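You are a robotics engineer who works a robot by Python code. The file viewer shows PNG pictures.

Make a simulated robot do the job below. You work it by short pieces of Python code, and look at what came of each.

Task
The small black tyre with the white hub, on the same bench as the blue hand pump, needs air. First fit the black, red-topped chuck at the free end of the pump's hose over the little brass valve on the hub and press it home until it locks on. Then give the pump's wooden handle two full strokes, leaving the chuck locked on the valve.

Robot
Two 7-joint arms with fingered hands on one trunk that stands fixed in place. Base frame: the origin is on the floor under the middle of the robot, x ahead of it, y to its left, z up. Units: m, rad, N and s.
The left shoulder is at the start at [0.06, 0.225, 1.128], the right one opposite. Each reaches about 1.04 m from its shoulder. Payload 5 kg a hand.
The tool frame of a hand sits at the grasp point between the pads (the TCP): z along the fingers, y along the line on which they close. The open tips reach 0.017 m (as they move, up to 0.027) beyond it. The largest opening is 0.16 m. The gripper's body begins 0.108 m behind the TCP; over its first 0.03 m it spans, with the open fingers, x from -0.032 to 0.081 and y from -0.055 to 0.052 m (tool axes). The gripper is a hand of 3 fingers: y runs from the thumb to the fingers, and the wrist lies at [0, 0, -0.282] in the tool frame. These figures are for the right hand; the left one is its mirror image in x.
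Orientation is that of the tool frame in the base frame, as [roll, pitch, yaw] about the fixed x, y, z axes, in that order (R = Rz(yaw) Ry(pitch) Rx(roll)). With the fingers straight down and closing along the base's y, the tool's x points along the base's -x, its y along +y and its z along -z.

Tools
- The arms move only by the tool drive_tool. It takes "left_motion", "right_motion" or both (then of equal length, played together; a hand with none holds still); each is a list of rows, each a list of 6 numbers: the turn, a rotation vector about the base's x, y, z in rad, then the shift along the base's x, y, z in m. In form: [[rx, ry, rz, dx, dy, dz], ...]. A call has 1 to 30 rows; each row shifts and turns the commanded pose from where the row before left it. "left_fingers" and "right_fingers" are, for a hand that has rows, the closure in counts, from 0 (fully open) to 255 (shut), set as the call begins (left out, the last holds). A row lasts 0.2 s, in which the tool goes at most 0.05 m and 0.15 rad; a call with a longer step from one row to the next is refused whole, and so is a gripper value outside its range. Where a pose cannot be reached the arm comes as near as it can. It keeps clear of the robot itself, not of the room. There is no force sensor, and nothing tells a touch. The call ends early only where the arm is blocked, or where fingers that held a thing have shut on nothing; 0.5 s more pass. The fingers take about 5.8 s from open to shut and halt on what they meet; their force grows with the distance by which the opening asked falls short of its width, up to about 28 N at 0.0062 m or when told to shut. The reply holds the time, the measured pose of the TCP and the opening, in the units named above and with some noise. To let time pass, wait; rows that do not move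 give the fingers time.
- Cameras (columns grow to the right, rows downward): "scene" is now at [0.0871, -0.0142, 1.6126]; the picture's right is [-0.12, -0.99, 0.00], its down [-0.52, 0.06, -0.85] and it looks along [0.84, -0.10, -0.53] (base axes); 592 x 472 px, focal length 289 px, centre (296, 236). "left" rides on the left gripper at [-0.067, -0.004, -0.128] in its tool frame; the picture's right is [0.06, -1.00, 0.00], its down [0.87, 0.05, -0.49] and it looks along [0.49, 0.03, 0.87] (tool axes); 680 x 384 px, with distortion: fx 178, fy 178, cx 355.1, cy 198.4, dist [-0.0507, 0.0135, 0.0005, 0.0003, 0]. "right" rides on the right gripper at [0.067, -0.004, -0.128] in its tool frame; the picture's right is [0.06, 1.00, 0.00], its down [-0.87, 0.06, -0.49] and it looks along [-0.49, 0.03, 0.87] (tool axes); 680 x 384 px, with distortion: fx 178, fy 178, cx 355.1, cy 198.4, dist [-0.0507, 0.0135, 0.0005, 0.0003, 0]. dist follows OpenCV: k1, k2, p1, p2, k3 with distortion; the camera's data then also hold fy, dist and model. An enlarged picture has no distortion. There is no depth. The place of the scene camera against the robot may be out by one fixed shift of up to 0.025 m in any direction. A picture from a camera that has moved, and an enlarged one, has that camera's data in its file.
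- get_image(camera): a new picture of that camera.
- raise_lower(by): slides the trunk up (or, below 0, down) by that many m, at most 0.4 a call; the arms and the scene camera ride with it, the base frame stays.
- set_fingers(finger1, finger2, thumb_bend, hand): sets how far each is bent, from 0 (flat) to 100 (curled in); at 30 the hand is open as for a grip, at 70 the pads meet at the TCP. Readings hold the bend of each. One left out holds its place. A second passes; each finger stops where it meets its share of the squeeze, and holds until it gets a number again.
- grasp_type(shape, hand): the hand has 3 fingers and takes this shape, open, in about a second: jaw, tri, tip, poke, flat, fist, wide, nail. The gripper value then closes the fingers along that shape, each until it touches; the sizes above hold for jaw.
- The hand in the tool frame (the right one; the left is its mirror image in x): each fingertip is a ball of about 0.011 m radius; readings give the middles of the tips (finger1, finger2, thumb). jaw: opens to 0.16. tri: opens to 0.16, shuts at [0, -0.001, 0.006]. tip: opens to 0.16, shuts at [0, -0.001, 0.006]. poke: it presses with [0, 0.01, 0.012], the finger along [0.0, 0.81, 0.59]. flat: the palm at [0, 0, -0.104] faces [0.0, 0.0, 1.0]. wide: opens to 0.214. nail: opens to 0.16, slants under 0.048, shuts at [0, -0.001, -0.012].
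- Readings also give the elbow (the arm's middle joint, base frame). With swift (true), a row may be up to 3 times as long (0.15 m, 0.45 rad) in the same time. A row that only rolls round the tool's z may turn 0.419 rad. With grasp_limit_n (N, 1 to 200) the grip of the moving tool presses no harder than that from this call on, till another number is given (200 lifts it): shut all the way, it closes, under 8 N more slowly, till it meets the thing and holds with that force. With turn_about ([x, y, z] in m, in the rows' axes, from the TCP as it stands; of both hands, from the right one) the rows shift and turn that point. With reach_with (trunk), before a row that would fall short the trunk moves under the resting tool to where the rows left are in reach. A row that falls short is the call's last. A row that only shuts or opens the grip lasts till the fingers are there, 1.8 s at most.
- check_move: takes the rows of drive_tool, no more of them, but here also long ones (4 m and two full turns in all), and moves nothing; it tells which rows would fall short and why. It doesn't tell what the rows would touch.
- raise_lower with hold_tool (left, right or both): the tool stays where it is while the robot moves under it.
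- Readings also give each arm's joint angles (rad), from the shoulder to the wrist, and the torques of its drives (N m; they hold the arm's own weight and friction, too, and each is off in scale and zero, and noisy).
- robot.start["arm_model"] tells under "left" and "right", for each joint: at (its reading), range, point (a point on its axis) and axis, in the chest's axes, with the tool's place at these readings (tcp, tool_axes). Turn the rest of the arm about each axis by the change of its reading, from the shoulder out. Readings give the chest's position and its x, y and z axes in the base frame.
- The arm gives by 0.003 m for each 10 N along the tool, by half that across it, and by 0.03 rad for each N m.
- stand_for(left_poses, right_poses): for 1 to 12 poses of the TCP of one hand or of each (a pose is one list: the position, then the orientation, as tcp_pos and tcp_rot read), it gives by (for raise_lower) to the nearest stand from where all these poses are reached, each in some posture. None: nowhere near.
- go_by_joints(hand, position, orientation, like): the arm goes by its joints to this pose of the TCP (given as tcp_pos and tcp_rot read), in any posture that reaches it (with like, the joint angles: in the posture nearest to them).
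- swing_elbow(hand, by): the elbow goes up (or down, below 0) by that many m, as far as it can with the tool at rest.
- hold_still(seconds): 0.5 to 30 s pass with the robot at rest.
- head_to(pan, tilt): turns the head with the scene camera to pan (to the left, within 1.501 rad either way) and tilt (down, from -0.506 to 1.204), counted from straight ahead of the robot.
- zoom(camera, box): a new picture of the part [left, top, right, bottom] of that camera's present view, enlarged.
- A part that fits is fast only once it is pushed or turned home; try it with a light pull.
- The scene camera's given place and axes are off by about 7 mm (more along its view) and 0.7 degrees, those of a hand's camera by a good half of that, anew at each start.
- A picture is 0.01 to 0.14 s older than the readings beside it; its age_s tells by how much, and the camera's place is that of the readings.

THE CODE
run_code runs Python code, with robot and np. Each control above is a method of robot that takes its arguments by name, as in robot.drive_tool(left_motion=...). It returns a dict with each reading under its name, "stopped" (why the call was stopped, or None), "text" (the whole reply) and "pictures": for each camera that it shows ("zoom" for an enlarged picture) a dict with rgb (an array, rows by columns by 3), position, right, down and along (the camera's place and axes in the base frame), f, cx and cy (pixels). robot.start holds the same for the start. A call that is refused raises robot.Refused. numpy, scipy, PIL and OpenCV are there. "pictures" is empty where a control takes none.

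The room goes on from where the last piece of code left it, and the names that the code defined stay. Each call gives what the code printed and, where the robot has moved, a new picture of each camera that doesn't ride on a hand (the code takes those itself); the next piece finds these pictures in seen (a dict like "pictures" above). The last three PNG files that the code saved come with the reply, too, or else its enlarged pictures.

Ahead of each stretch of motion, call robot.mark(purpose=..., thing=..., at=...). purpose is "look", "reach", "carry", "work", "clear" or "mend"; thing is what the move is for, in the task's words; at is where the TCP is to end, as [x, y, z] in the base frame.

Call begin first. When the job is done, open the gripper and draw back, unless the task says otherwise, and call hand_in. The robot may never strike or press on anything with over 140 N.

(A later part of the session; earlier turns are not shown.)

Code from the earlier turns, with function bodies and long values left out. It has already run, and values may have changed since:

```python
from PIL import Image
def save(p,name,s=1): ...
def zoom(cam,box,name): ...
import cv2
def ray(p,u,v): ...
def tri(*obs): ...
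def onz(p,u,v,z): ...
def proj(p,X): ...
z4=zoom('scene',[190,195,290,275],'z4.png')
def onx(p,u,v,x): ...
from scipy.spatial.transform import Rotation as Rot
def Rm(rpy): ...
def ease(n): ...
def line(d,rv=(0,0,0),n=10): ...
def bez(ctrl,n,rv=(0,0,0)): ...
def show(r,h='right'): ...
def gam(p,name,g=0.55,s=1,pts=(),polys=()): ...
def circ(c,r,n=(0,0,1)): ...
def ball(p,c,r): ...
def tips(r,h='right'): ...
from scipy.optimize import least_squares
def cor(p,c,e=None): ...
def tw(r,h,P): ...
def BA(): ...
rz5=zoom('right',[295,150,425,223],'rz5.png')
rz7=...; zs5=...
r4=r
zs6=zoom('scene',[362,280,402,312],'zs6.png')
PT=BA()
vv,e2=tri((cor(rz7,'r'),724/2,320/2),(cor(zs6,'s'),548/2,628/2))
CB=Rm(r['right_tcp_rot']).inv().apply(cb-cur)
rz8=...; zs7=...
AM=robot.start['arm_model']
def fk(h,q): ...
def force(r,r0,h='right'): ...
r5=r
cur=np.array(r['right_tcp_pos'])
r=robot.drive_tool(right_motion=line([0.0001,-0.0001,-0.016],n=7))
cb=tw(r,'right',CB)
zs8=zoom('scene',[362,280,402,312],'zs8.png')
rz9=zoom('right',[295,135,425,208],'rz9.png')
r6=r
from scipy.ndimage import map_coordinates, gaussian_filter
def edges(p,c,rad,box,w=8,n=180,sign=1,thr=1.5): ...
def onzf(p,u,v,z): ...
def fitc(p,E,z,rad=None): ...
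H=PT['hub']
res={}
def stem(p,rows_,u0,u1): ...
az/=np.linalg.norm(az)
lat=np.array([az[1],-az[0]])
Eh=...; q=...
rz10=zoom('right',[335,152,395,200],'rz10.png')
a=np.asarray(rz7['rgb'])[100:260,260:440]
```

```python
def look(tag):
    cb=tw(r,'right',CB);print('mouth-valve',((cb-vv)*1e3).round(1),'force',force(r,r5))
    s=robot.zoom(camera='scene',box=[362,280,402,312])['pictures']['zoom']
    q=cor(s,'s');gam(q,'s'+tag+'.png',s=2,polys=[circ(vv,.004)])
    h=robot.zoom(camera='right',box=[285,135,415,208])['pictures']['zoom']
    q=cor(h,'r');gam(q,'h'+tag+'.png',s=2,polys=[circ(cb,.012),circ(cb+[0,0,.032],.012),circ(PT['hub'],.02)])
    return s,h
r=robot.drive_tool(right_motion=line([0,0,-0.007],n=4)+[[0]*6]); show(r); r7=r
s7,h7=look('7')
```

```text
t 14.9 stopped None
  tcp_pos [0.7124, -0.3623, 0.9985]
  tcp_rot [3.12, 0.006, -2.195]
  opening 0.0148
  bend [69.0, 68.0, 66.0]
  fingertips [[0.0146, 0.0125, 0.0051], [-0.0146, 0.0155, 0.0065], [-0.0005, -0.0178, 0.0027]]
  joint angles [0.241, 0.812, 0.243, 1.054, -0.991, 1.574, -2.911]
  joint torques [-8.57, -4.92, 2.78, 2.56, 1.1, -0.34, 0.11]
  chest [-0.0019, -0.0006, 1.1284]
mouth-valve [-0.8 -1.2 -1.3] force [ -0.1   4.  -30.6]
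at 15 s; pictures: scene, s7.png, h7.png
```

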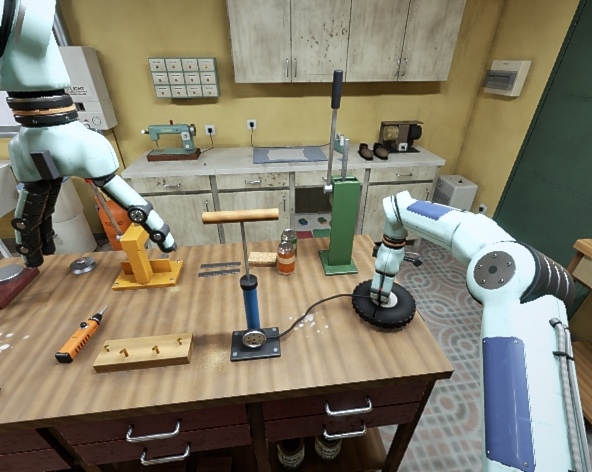

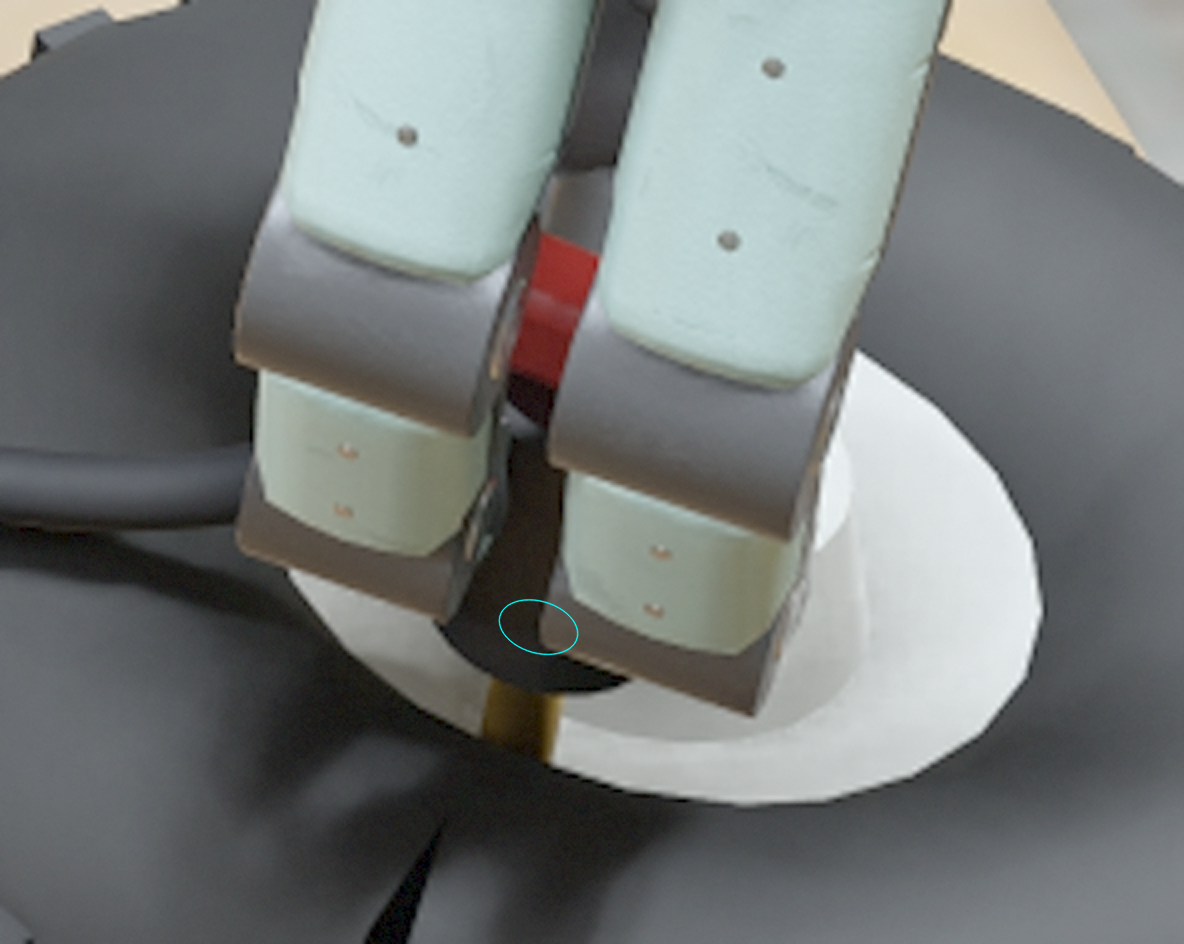

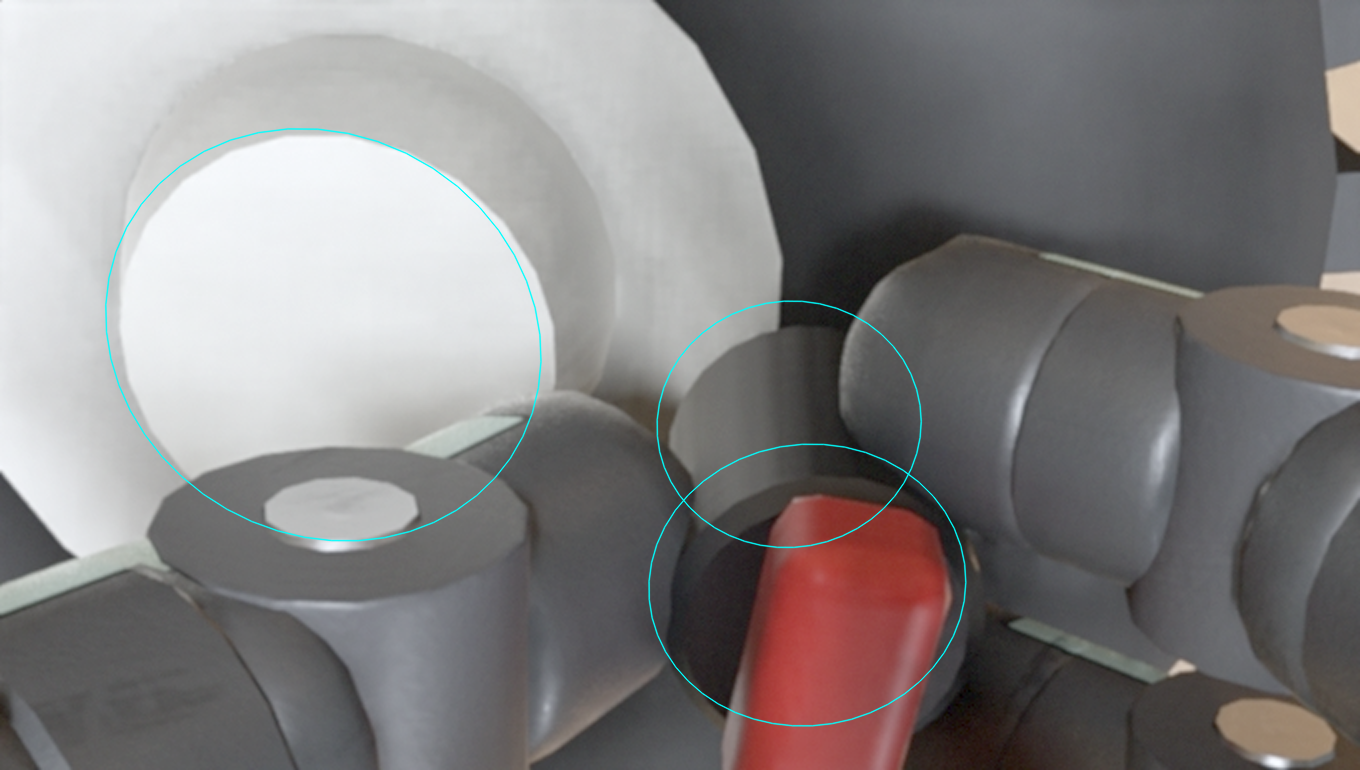

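```python
def robust(q,E,z,rad):
    for thr in (.5,.25,.15):
        f=fitc(q,E,z,rad);Q=np.array([onzf(q,u,v,z)[:2] for u,v in E])
        e=(np.linalg.norm(Q-f[0][:2],axis=1)-(rad or f[0][2]))*1e3;E=E[np.abs(e)<thr]
    return fitc(q,E,z,rad),E
def arc(p,c,rad,ranges,w=10,sign=1,thr=1.0):
    g=gaussian_filter(255*(np.asarray(p['rgb'],float).mean(2)/255)**1.0,0.8);out=[];uc=proj(p,c)
    for a0,a1 in ranges:
      for t in np.radians(np.arange(a0,a1,2.)):
        a=proj(p,c+rad*np.array([np.cos(t),np.sin(t),0]));b=proj(p,c+rad*np.array([np.cos(t+.01),np.sin(t+.01),0]))
        tt=(b-a)/np.linalg.norm(b-a);nn=np.array([tt[1],-tt[0]]); nn*=np.sign(nn@(a-uc))
        s=np.arange(-w,w+.01,.1);pp=a+s[:,None]*nn
        gr=np.gradient(map_coordinates(g,[pp[:,1],pp[:,0]],order=3,mode='nearest'),.1)*sign;i=gr.argmax()
        if 2<i<len(s)-3 and gr[i]>thr: out.append(pp[i])
    return np.array(out)
q=cor(rz7,'r');v_h=(onzf(q,361.25,157.6,vv[2]-.001)[:2]+onzf(q,360.75,159.1,vv[2])[:2])/2-np.array([0.74581,-0.38619]);print(v_h)
def measure(s,h,rr):
    c=tw(rr,'right',CB);q=cor(h,'r')
    (hh,n0,e0),_=robust(q,arc(q,H,.02,[(130,290)],sign=-1),H[2],.0199)
    c0=onzf(q,(347-rz7['cx'])*q['f']/rz7['f']+q['cx'],(222-rz7['cy'])*q['f']/rz7['f']+q['cy'],c[2])
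    (ch,n1,e1),_=robust(q,arc(q,c0,.0117,[(252,302)],w=6),c[2],.0117)
    Xh=np.r_[ch-hh-v_h+vv[:2],c[2]];dh=np.r_[ch,c[2]]-q['position'];dh/=dh[2]
    q=cor(s,'s')
    (cs,n2,e2),_=robust(q,arc(q,Xh+[0,0,.001],.0117,[(100,132),(176,204)],w=12),c[2],.0117)
    Xs=np.r_[cs-lat*.00018,c[2]];ds=Xs-q['position'];ds/=ds[2]
    dz=np.linalg.lstsq((dh-ds)[:2,None],(Xs-Xh)[:2],rcond=None)[0][0]
    for nm,X,n,e in(('hand',Xh+dz*dh,n1,e1),('scene',Xs+dz*ds,n2,e2)):
        d=(X-vv)*1e3;print(' ',nm,'lat %.2f along %.2f up %.2f'%(d[:2]@lat,d[:2]@az,d[2]),n,round(e,2))
    return (Xh+dz*dh+Xs+dz*ds)/2-vv
for s_,h_,rr in((zs6,rz7,r4),(zs7,rz8,r5),(zs8,rz9,r6),(s7,h7,r7)): print(rr['t']);measure(s_,h_,rr)
q=cor(rz5,'r')
f,E=robust(q,arc(q,np.array([.559,-.139,.904]),.0117,[(130,275)],thr=.3),.904,None);print(f)
zt=zoom('scene',[330,260,430,340],'zt.png')
```

```text
[-0.03296071  0.0277672 ]
10.6
  hand lat -0.94 along 4.16 up 31.57 25 0.03
  scene lat -0.89 along 4.14 up 31.57 30 0.04
12.3
  hand lat -0.74 along 0.03 up 4.09 25 0.03
  scene lat -1.29 along 0.24 up 4.09 22 0.05
13.7
  hand lat 0.17 along 0.30 up 1.38 25 0.03
  scene lat 0.11 along 0.33 up 1.38 30 0.05
14.9
  hand lat 0.10 along 0.31 up 1.34 25 0.03
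  scene lat 0.02 along 0.34 up 1.34 30 0.05
(array([ 0.55763952, -0.13953997,  0.01102134]), 31, np.float64(0.04688820992481963))
zt.png (472, 592, 3) {'position': array([ 0.0838, -0.0134,  1.613 ]), 'right': array([-1.208e-01, -9.927e-01,  3.000e-04]), 'down': array([-0.5209,  0.0631, -0.8513]), 'along': array([ 0.845 , -0.103 , -0.5247]), 'f': 1706.5, 'cx': -199.6, 'cy': -141.6, 'age_s': 0.049}
at 15 s; pictures: zt.png
```

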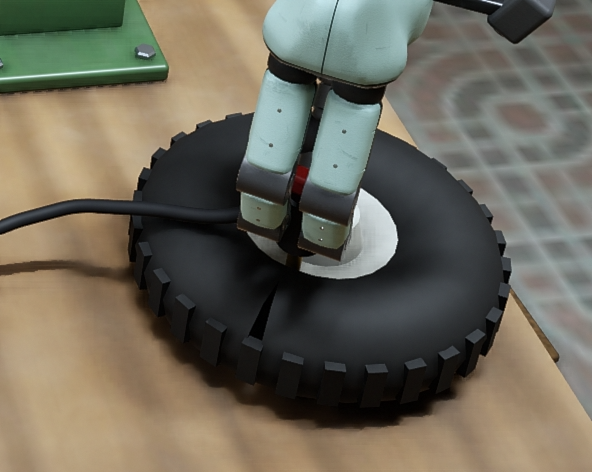

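```python
robot.mark(purpose='work',thing='light pull on the chuck',at=[0.713,-0.361,1.006])
r=robot.drive_tool(right_motion=line([0,0,0.025],n=6)+[[0]*6]); show(r); r8=r
s8,h8=look('8'); m=measure(s8,h8,r)
```

```text
t 16.4 stopped None
  tcp_pos [0.713, -0.3598, 1.0038]
  tcp_rot [3.106, 0.0, -2.194]
  opening 0.0124
  bend [69.0, 68.0, 66.0]
  fingertips [[0.0147, 0.0134, 0.0056], [-0.0146, 0.0155, 0.0065], [-0.0004, -0.0172, 0.0042]]
  joint angles [0.232, 0.806, 0.236, 1.042, -0.993, 1.607, -2.932]
  joint torques [-15.36, -27.82, 5.64, -10.18, 0.04, 0.43, 0.03]
  chest [0.0002, 0.0005, 1.1286]
mouth-valve [-0.7  1.4  4. ] force [1.3 0.1 4.9]
  hand lat -2.52 along -1.15 up 5.37 25 0.03
  scene lat -1.43 along -1.56 up 5.37 25 0.05
at 16 s; pictures: scene, s8.png, h8.png
```

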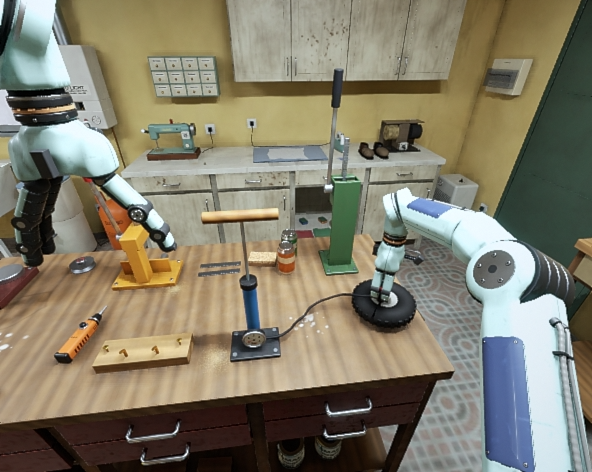

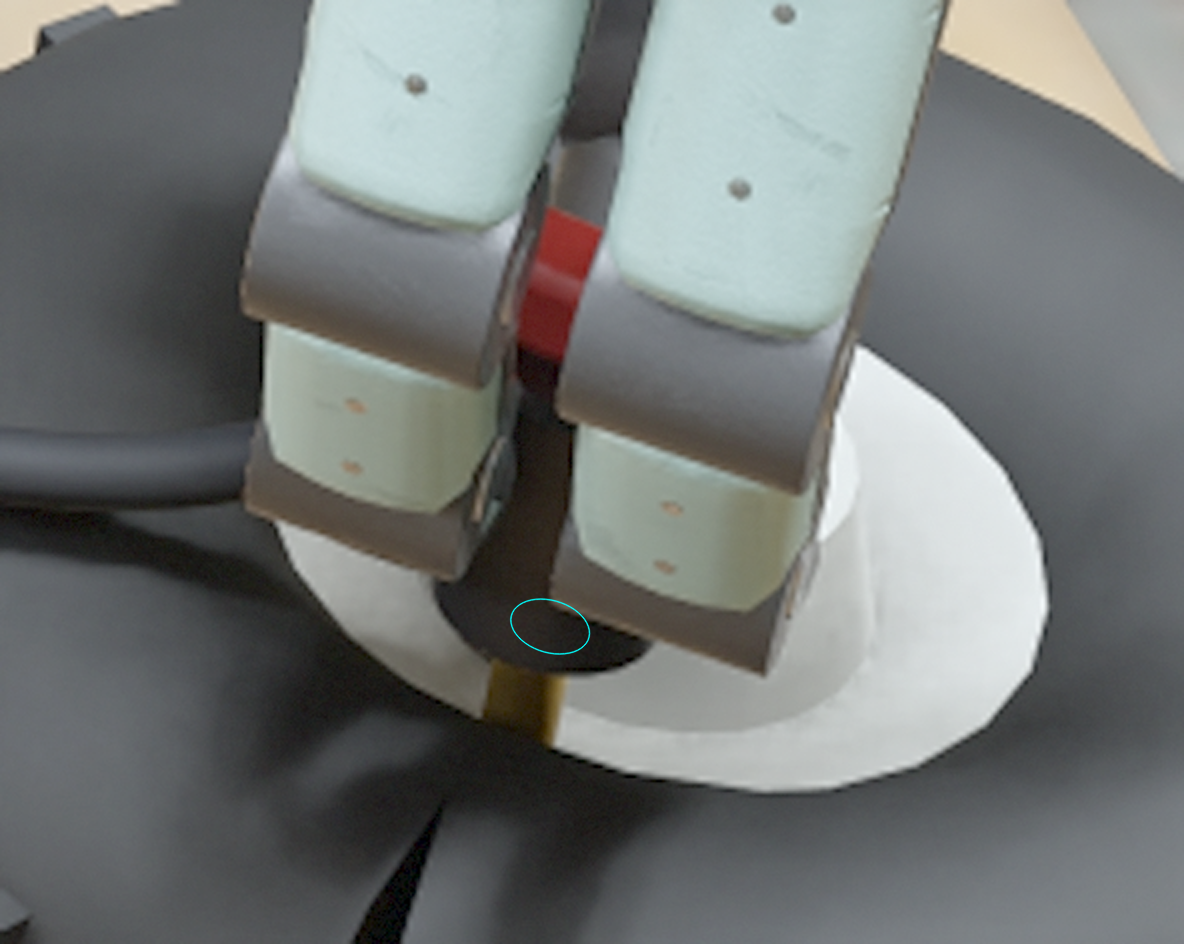

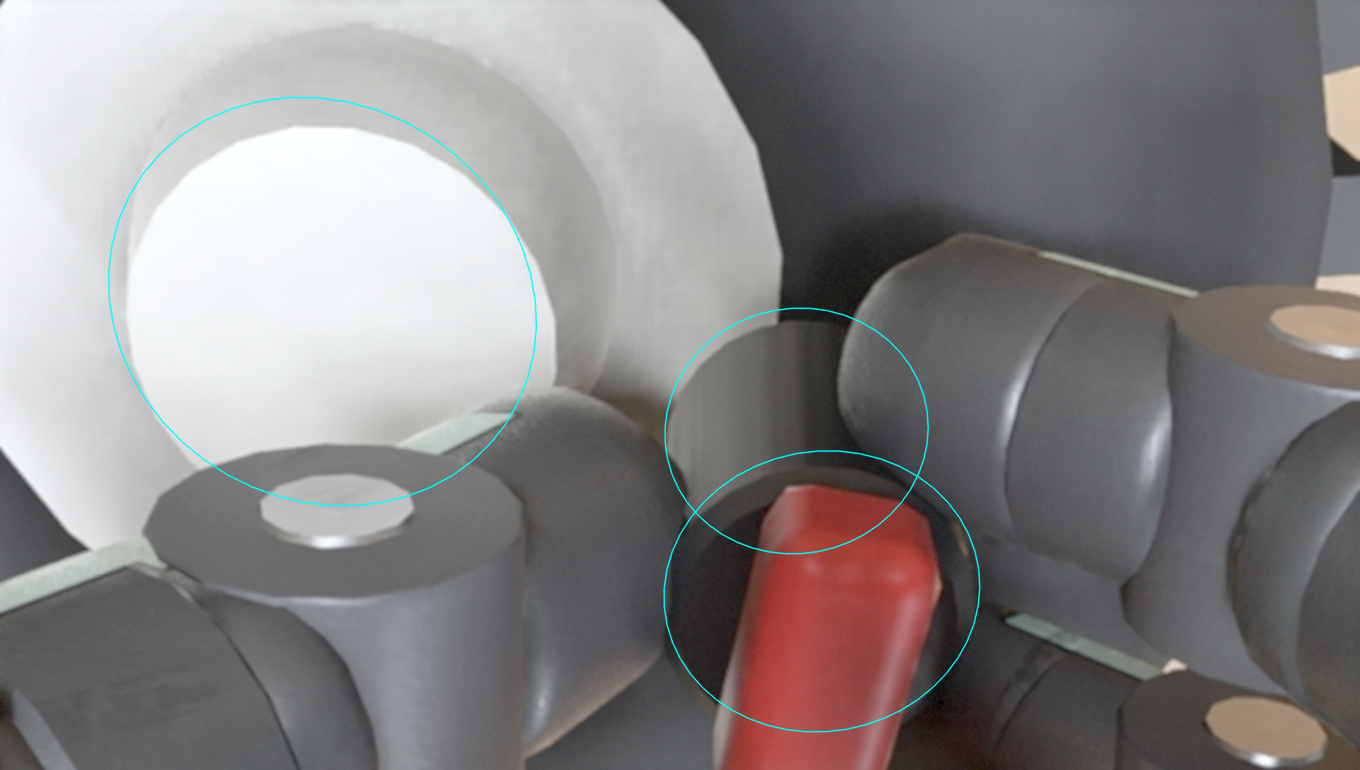

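```python
zt2=robot.zoom(camera='scene',box=[335,255,425,327])['pictures']['zoom']
a=np.asarray(zs5['rgb']).mean(2);b=np.asarray(zt2['rgb']).mean(2)
im=(255*(np.dstack([a,b,b])/255)**.55).astype(np.uint8)
Image.fromarray(cv2.resize(im,None,fx=2,fy=2)).save('cmp.png')
st=np.hstack([(255*(np.asarray(p['rgb'])[270:430,190:360]/255.)**.55).astype(np.uint8) for p in (zs7,zs8,s7,s8)])
Image.fromarray(cv2.resize(st,None,fx=2,fy=2,interpolation=cv2.INTER_CUBIC)).save('st.png')
```

```text
at 16 s; pictures: cmp.png, st.png
```

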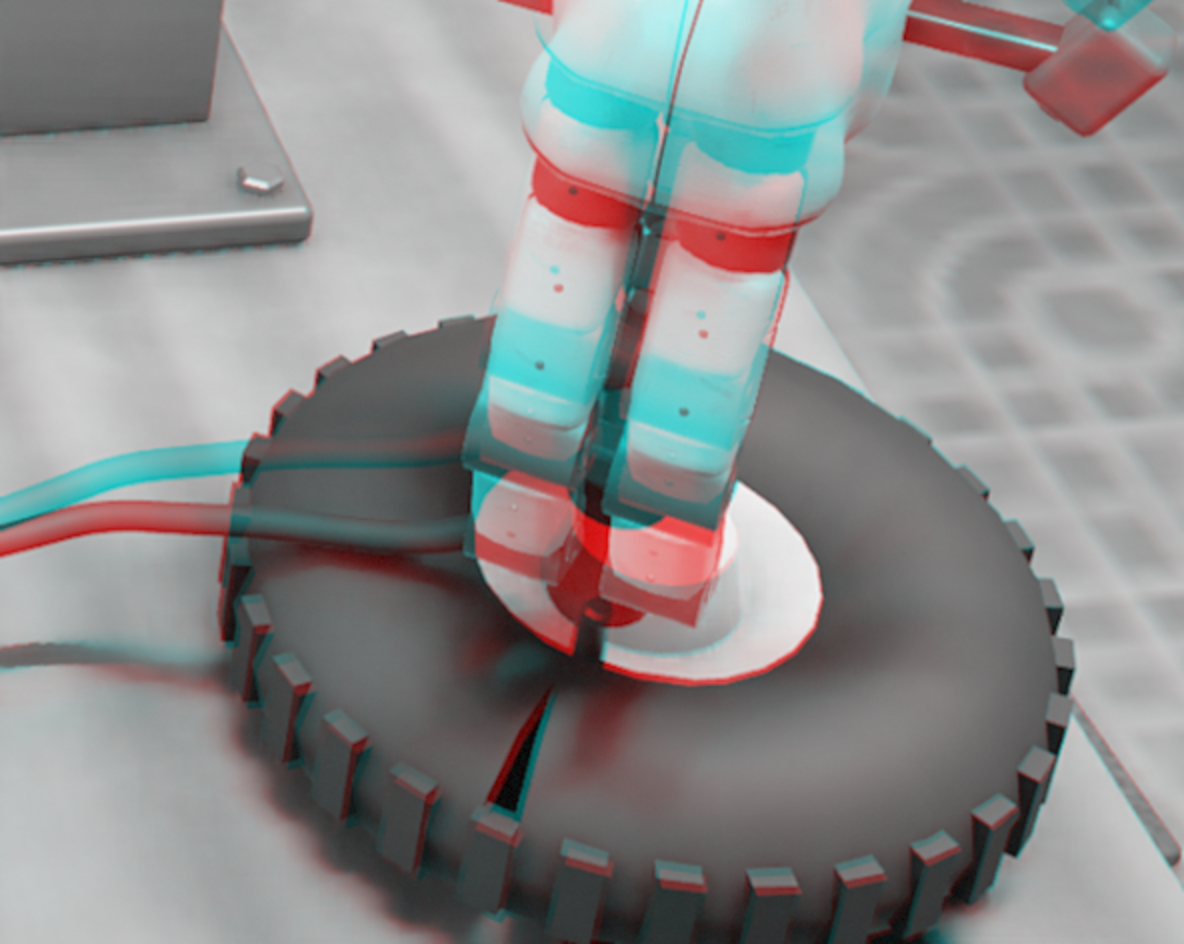

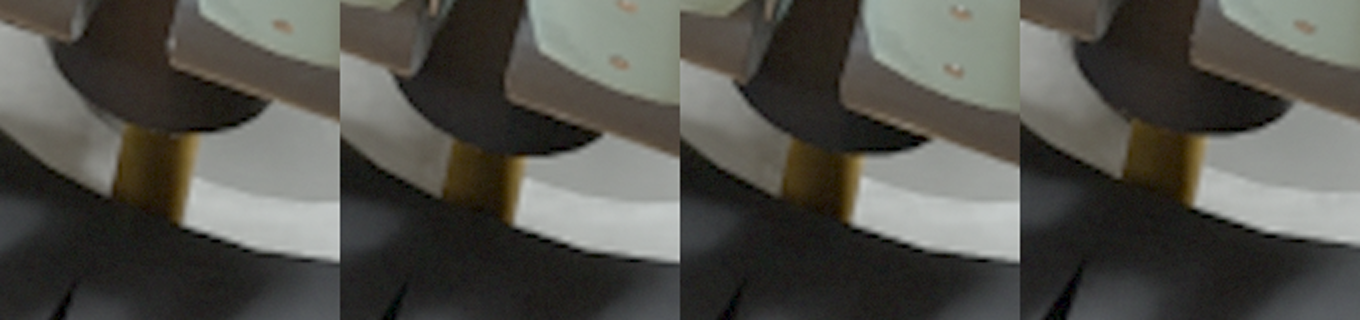

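```python
robot.mark(purpose='clear',thing='chuck locked on the valve',at=[0.64,-0.41,1.15])
r=robot.drive_tool(right_motion=line([0,-0.0005,-0.0052],n=3)); show(r); print(force(r,r5))
r=robot.drive_tool(right_motion=[[0]*6],right_fingers=175); show(r)
cur=np.array(r['right_tcp_pos'])
if r['right_opening']>0.04:
    rows=bez([cur,cur+[0,0,.08],[0.69,-0.38,1.13],[0.64,-0.41,1.15]],10,rv=(0,0,-0.3))
    r=robot.drive_tool(right_motion=rows,right_fingers=100); show(r)
zt3=robot.zoom(camera='scene',box=[335,255,425,327])['pictures']['zoom'];gam(zt3,'zt3.png',g=.7,s=2)
q=cor(z4,'s');x=PT['rod'][0]
print('handle L',onx(q,72,138,x),'R',onx(q,523,114,x),'top',onx(q,302,90,x),'bot',onx(q,306,161,x))
```

```text
t 17.4 stopped None
  tcp_pos [0.7133, -0.3599, 1.0003]
  tcp_rot [3.106, 0.001, -2.194]
  opening 0.012
  bend [69.0, 67.0, 66.0]
  fingertips [[0.0153, 0.0141, 0.0062], [-0.016, 0.0164, 0.0072], [-0.0004, -0.0172, 0.0042]]
  joint angles [0.236, 0.808, 0.237, 1.051, -0.99, 1.597, -2.925]
  joint torques [-13.8, -26.52, 4.52, -11.04, -0.5, -1.7, 0.05]
  chest [0.0001, 0.0004, 1.1282]
[ 7.5 -2.5  0.8]
t 18.9 stopped None
  tcp_pos [0.7129, -0.3603, 1.001]
  tcp_rot [3.109, 0.001, -2.191]
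  opening 0.0505
  bend [57.0, 57.0, 57.0]
  fingertips [[0.015, 0.0353, 0.006], [-0.014, 0.0362, 0.0053], [-0.001, -0.0368, 0.0054]]
  joint angles [0.234, 0.81, 0.237, 1.045, -0.993, 1.597, -2.927]
  joint torques [-12.89, -24.03, 4.46, -7.8, -0.06, 0.07, 0.06]
  chest [0.0003, 0.0004, 1.1281]
t 21.4 stopped None
  tcp_pos [0.6408, -0.4109, 1.1514]
  tcp_rot [3.118, 0.001, -2.492]
  opening 0.0957
  bend [46.0, 46.0, 46.0]
  fingertips [[0.0147, 0.0597, 0.0064], [-0.0147, 0.0588, 0.0058], [0.0007, -0.0599, 0.0048]]
  joint angles [0.239, 0.531, 0.197, 1.087, -1.016, 1.85, -2.855]
  joint torques [-10.84, -20.14, 3.98, -8.27, -0.03, 0.19, 0.01]
  chest [0.0004, 0.0002, 1.1277]
handle L [0.6488 0.1102 1.3253] R [ 0.6488 -0.0502  1.3247] top [0.6488 0.028  1.3393] bot [0.6488 0.0295 1.3105]
at 21 s; pictures: scene, zt3.png
```

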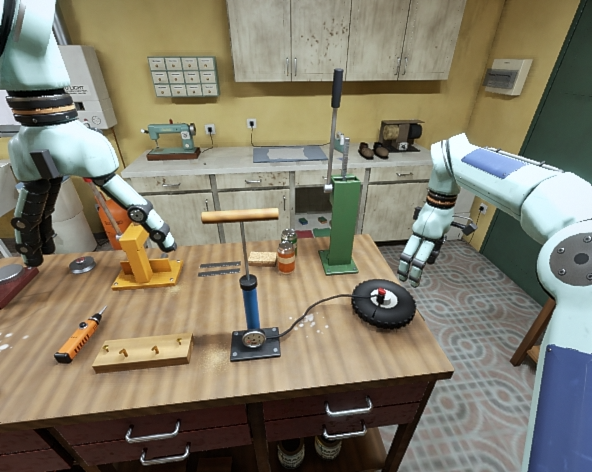

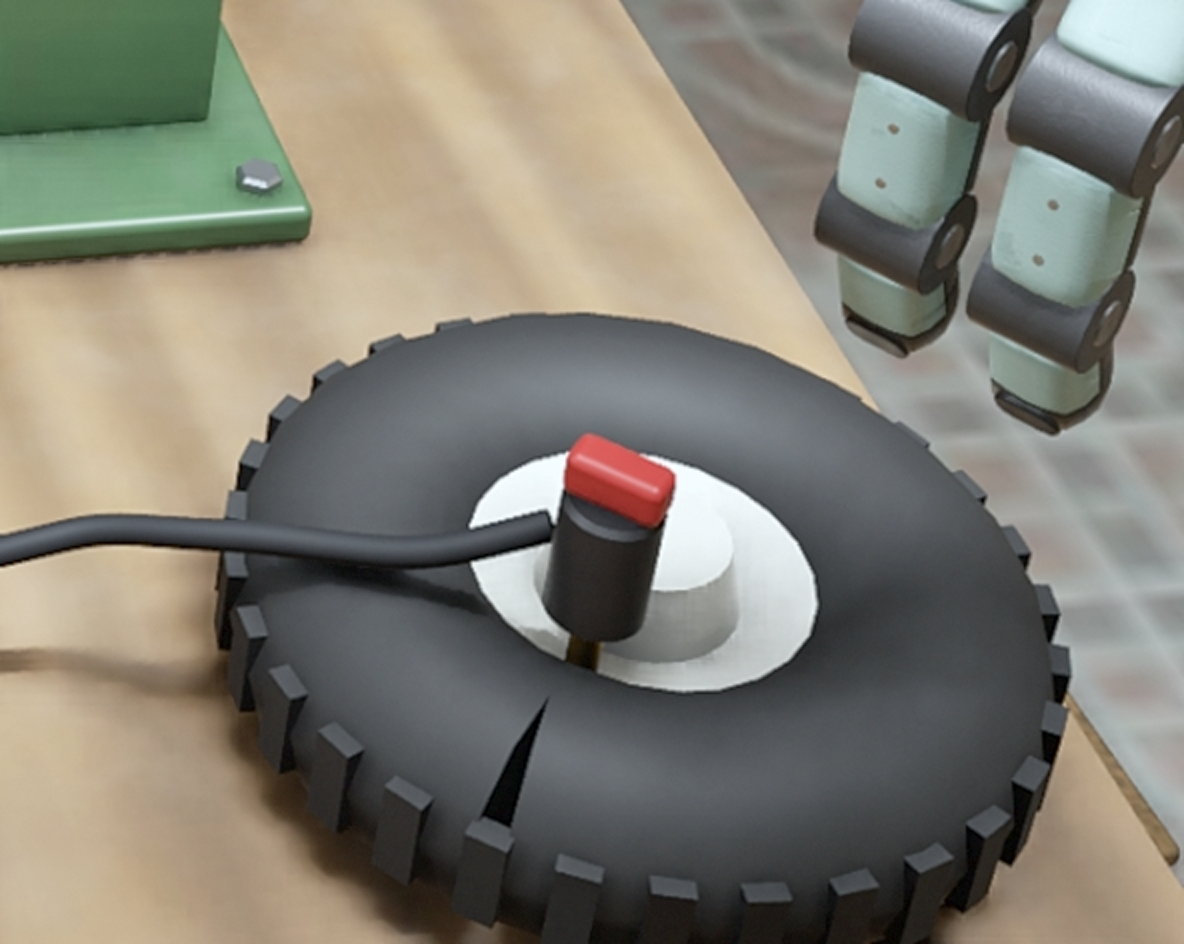

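```python
HC=np.array([0.6488,0.030,1.325])
lc=np.array(r['left_tcp_pos']);RL0=Rm(r['left_tcp_rot']);print(lc)
for yaw in(-np.pi/2,np.pi/2):
  for t in (0,0.15,0.25,0.35):
    Rg=Rot.from_rotvec([0,-t,0])*Rot.from_rotvec([0,0,yaw])*Rm([np.pi,0,np.pi])
    g=HC-Rg.apply([0,0,0.005]);pre=g-Rg.apply([0,0,0.045])
    rv=(Rg*RL0.inv()).as_rotvec()
    ck=robot.check_move(left_motion=[list(rv)+list(pre-lc),[0,0,0]+list(g-pre),[0,0,0,0,0,-.18],[0,0,0,0,0,.2]])
    print(round(yaw,2),t,ck['text'].split('\n')[0])
```

```text
[0.4903 0.2237 1.369 ]
-1.57 0 left hand would fall short: row 1, 2, 4 (row 1: joint 6 at its end (1 is at the shoulder); short by 0.1 m and 0.628 rad; no clear posture reaches the last pose from here; it does with the tool turned by [0.0, -0.524, 0.0] rad about the base axes; with reach_with the robot looks for a place from which the rows are in reach)
-1.57 0.15 left hand would fall short: row 1, 4 (row 1: joint 6 at its end (1 is at the shoulder); short by 0.031 m and 0.192 rad; the last pose is in reach with the trunk moved by 0.05 m; with reach_with the robot looks for a place from which the rows are in reach)
-1.57 0.25 every row is in reach
-1.57 0.35 every row is in reach
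1.57 0 left hand would fall short: row 1, 2, 4 (row 1: joint 6 at its end (1 is at the shoulder); short by 0.094 m and 0.576 rad; no clear posture reaches the last pose from here; it does with the tool turned by [0.0, -0.524, 0.0] rad about the base axes; with reach_with the robot looks for a place from which the rows are in reach)
1.57 0.15 left hand would fall short: row 1, 4 (row 1: joint 6 at its end (1 is at the shoulder); short by 0.03 m and 0.192 rad; the last pose is in reach with the trunk moved by 0.05 m; with reach_with the robot looks for a place from which the rows are in reach)
1.57 0.25 every row is in reach
1.57 0.35 every row is in reach
at 21 s; pictures: scene
```

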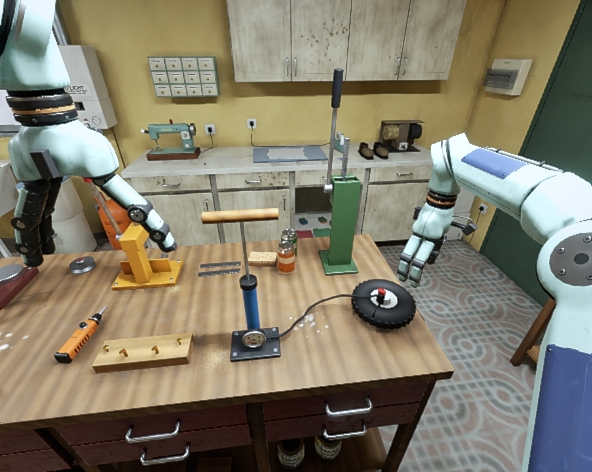

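```python
Rg=Rot.from_rotvec([0,-0.33,0])*Rot.from_rotvec([0,0,-np.pi/2])*Rm([np.pi,0,np.pi])
g=HC-Rg.apply([0,0,0.005]);pre=g-Rg.apply([0,0,0.04])
rv=(Rg*RL0.inv()).as_rotvec()
rows=bez([lc,[0.55,0.17,1.405],pre-Rg.apply([0,0,.045]),pre],19,rv=rv)
print(max(np.linalg.norm(w[:3]) for w in rows))
p_=lc.copy();R_=RL0;dm=[]
for i,w in enumerate(rows):
    p_=p_+w[3:];R_=Rot.from_rotvec(w[:3])*R_;dd=[]
    for o in (0.091,max(.046,.091-.0138*.2*i)):
        for T in p_+R_.apply([[.015,o,.006],[-.015,o,.006],[0,-o,.005]]):
            dd.append(np.linalg.norm(T-[HC[0],np.clip(T[1],-.05,.11),HC[2]])-.025)
    dm.append(round(min(dd),3))
print(dm)
ck=robot.check_move(left_motion=rows);print(ck['text'])
if ck['text'].startswith('every') and min(dm)>.02:
    robot.mark(purpose='reach',thing="pump's wooden handle",at=list(g))
    r=robot.drive_tool(left_motion=rows,left_fingers=143); show(r,'left')
    L1=robot.get_image(camera='left')['pictures']['left']
    hp=[circ(HC+[0,y,0],.013,(0,1,0)) for y in(-.08,0,.08)]
    gam(cor(L1,'l'),'l1.png',g=.8,s=2,polys=hp)
    zp=robot.zoom(camera='scene',box=[180,160,310,264])['pictures']['zoom'];q=cor(zp,'s')
    gam(q,'zp.png',g=.7,s=2,polys=hp+[ball(q,c,.011) for c in tips(r,'left')])
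```

```text
0.13180754312194498
[np.float64(0.14), np.float64(0.139), np.float64(0.138), np.float64(0.135), np.float64(0.132), np.float64(0.128), np.float64(0.116), np.float64(0.09), np.float64(0.069), np.float64(0.057), np.float64(0.055), np.float64(0.051), np.float64(0.05), np.float64(0.048), np.float64(0.045), np.float64(0.041), np.float64(0.038), np.float64(0.036), np.float64(0.035)]
every row is in reach
left fingertips at the last pose, as now bent (base frame): [[0.721, 0.016, 1.392], [0.721, 0.046, 1.392], [0.548, 0.031, 1.334]]
t 25.6 stopped None
  tcp_pos [0.633, 0.031, 1.3688]
  tcp_rot [2.812, -0.002, 1.571]
  opening 0.07
  bend [53.0, 53.0, 52.0]
  fingertips [[-0.0152, 0.0447, 0.0061], [0.0141, 0.0449, 0.006], [-0.0002, -0.0471, 0.005]]
  joint angles [-0.649, 0.599, -0.03, 0.799, -1.136, 2.033, -0.173]
  joint torques [-7.86, -17.91, 1.68, -9.11, -0.34, -0.42, -0.02]
  chest [0.0004, 0.0003, 1.1277]
at 26 s; pictures: scene, l1.png, zp.png
```

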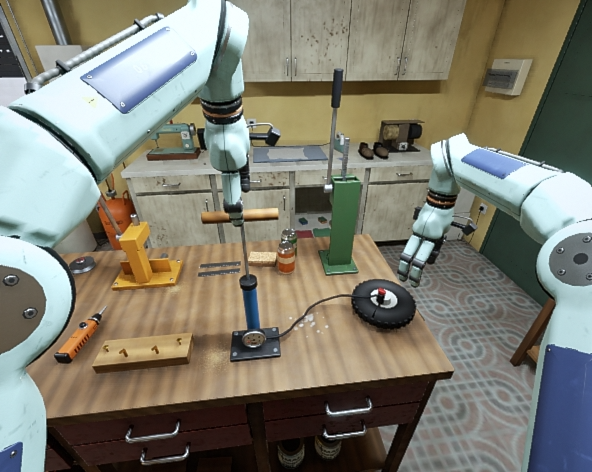

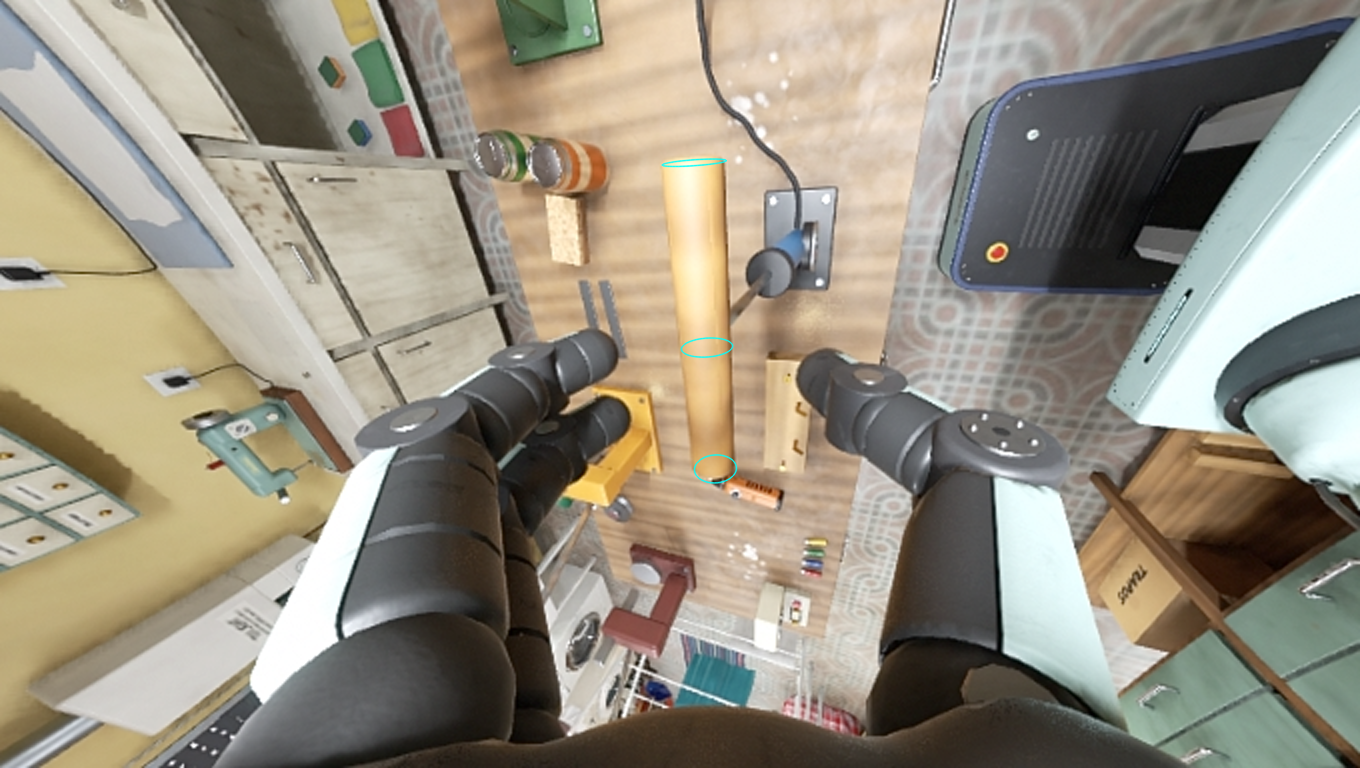

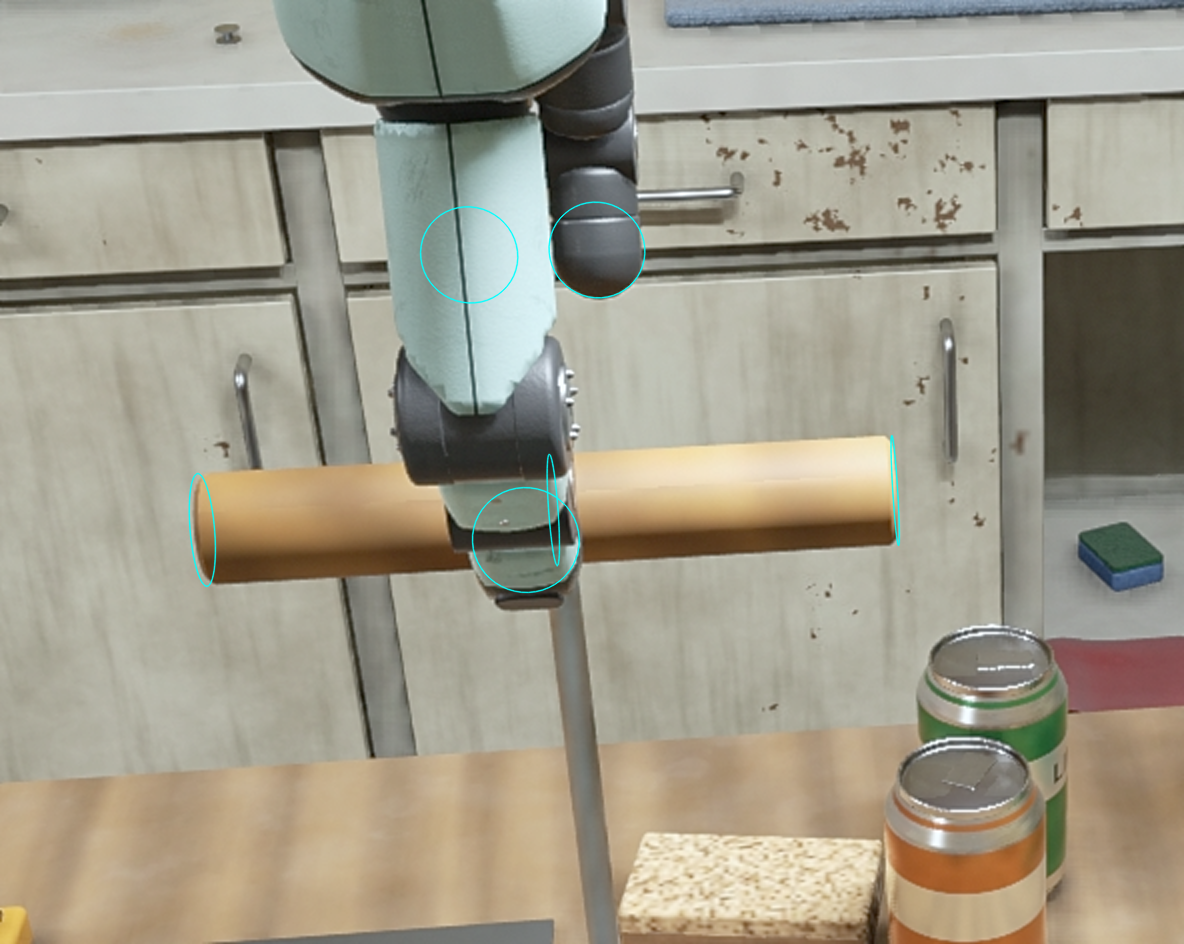

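```python
HC=np.array([0.6494,0.030,1.3248]);g=HC-Rg.apply([0,0,0.0055])
lc=np.array(r['left_tcp_pos'])
robot.mark(purpose='reach',thing="pump's wooden handle",at=list(g))
r=robot.drive_tool(left_motion=line(g-lc,n=5),left_fingers=180); show(r,'left'); rl0=r
r=robot.drive_tool(left_motion=[[0]*6],left_fingers=255); show(r,'left'); rl1=r; print(force(r,rl0,'left'))
def lookp(tag):
    h=robot.zoom(camera='left',box=[270,110,450,240])['pictures']['zoom'];gam(h,'lh'+tag+'.png',g=.8)
    s=robot.zoom(camera='scene',box=[170,180,420,380])['pictures']['zoom'];gam(s,'ls'+tag+'.png',g=.8,s=2)
    ga=robot.zoom(camera='scene',box=[225,318,285,366])['pictures']['zoom'];gam(ga,'lg'+tag+'.png',g=.8)
    return h,s,ga
P0=lookp('0')
```

```text
t 26.9 stopped None
  tcp_pos [0.6487, 0.0299, 1.3284]
  tcp_rot [2.813, -0.002, 1.572]
  opening 0.0458
  bend [58.0, 58.0, 59.0]
  fingertips [[-0.0146, 0.0337, 0.007], [0.0146, 0.0344, 0.0069], [0.0001, -0.0352, 0.0048]]
  joint angles [-0.606, 0.586, 0.002, 0.927, -1.068, 1.873, -0.056]
  joint torques [-7.06, -18.77, 2.72, -9.49, -0.21, -0.63, 0.05]
  chest [0.0003, 0.0003, 1.1277]
t 29.1 stopped None
  tcp_pos [0.6494, 0.0295, 1.3296]
  tcp_rot [2.813, -0.002, 1.571]
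  opening 0.0209
  bend [65.0, 65.0, 65.0]
  fingertips [[-0.0148, 0.0205, 0.0056], [0.0149, 0.0205, 0.0056], [0.0003, -0.021, 0.0041]]
  joint angles [-0.606, 0.586, 0.002, 0.927, -1.066, 1.873, -0.056]
  joint torques [-9.11, -20.93, 2.69, -11.4, -0.46, -0.57, 0.0]
  chest [0.0009, 0.0001, 1.1274]
[-0.4 -0.8  4.5]
at 29 s; pictures: scene, lh0.png, ls0.png, lg0.png
```

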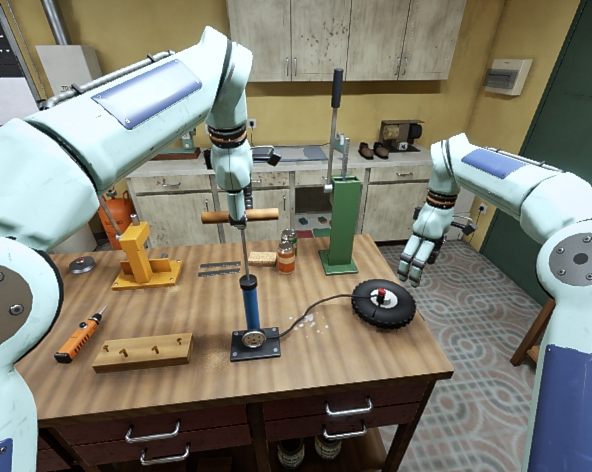

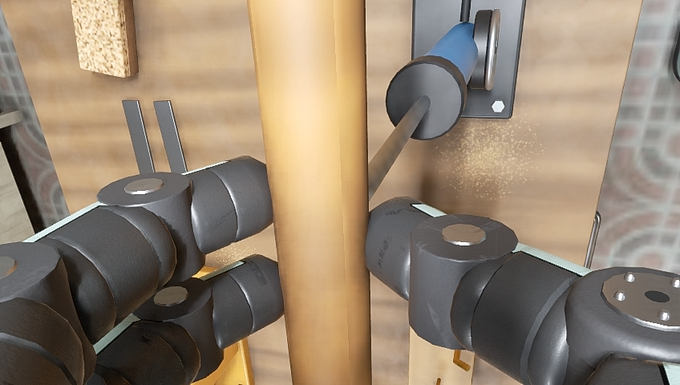

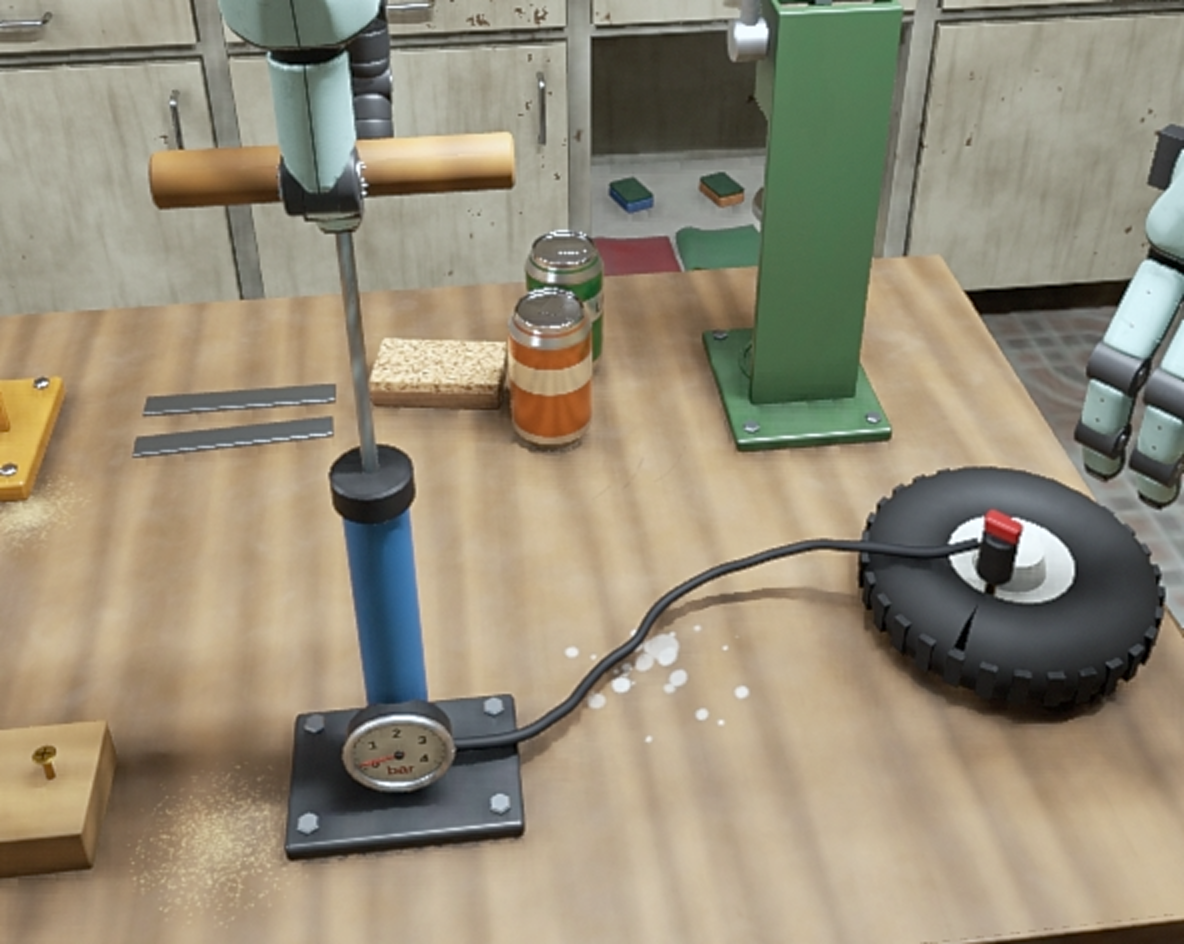

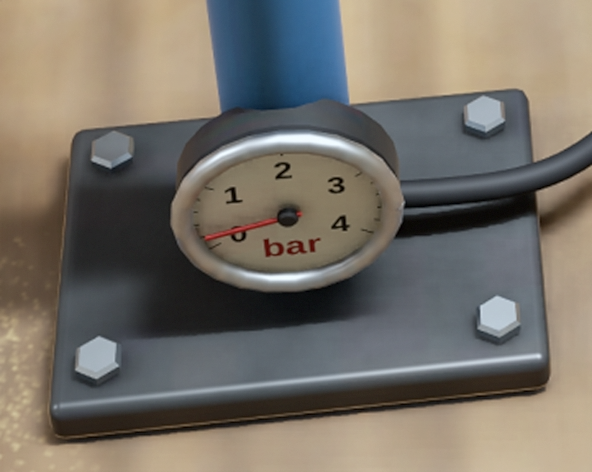

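```python
robot.mark(purpose='work',thing="pump's wooden handle, first stroke down",at=[0.649,0.030,1.18])
r=robot.drive_tool(left_motion=line([0,0,-0.11],n=10)); show(r,'left'); print(force(r,rl0,'left')); cmd=-0.11
P1=lookp('1')
```

```text
t 31.4 stopped None
  tcp_pos [0.6486, 0.0288, 1.2249]
  tcp_rot [2.805, 0.0, 1.571]
  opening 0.0213
  bend [65.0, 65.0, 65.0]
  fingertips [[-0.0147, 0.0208, 0.0061], [0.0146, 0.0208, 0.0059], [0.0003, -0.021, 0.0041]]
  joint angles [-0.527, 0.517, 0.044, 1.319, -0.942, 1.463, 0.241]
  joint torques [-4.32, -14.23, 1.73, -5.95, -0.04, 0.47, 0.05]
  chest [-0.0002, -0.0009, 1.1285]
[-0.7  1.4 -8.4]
at 31 s; pictures: scene, lh1.png, ls1.png, lg1.png
```

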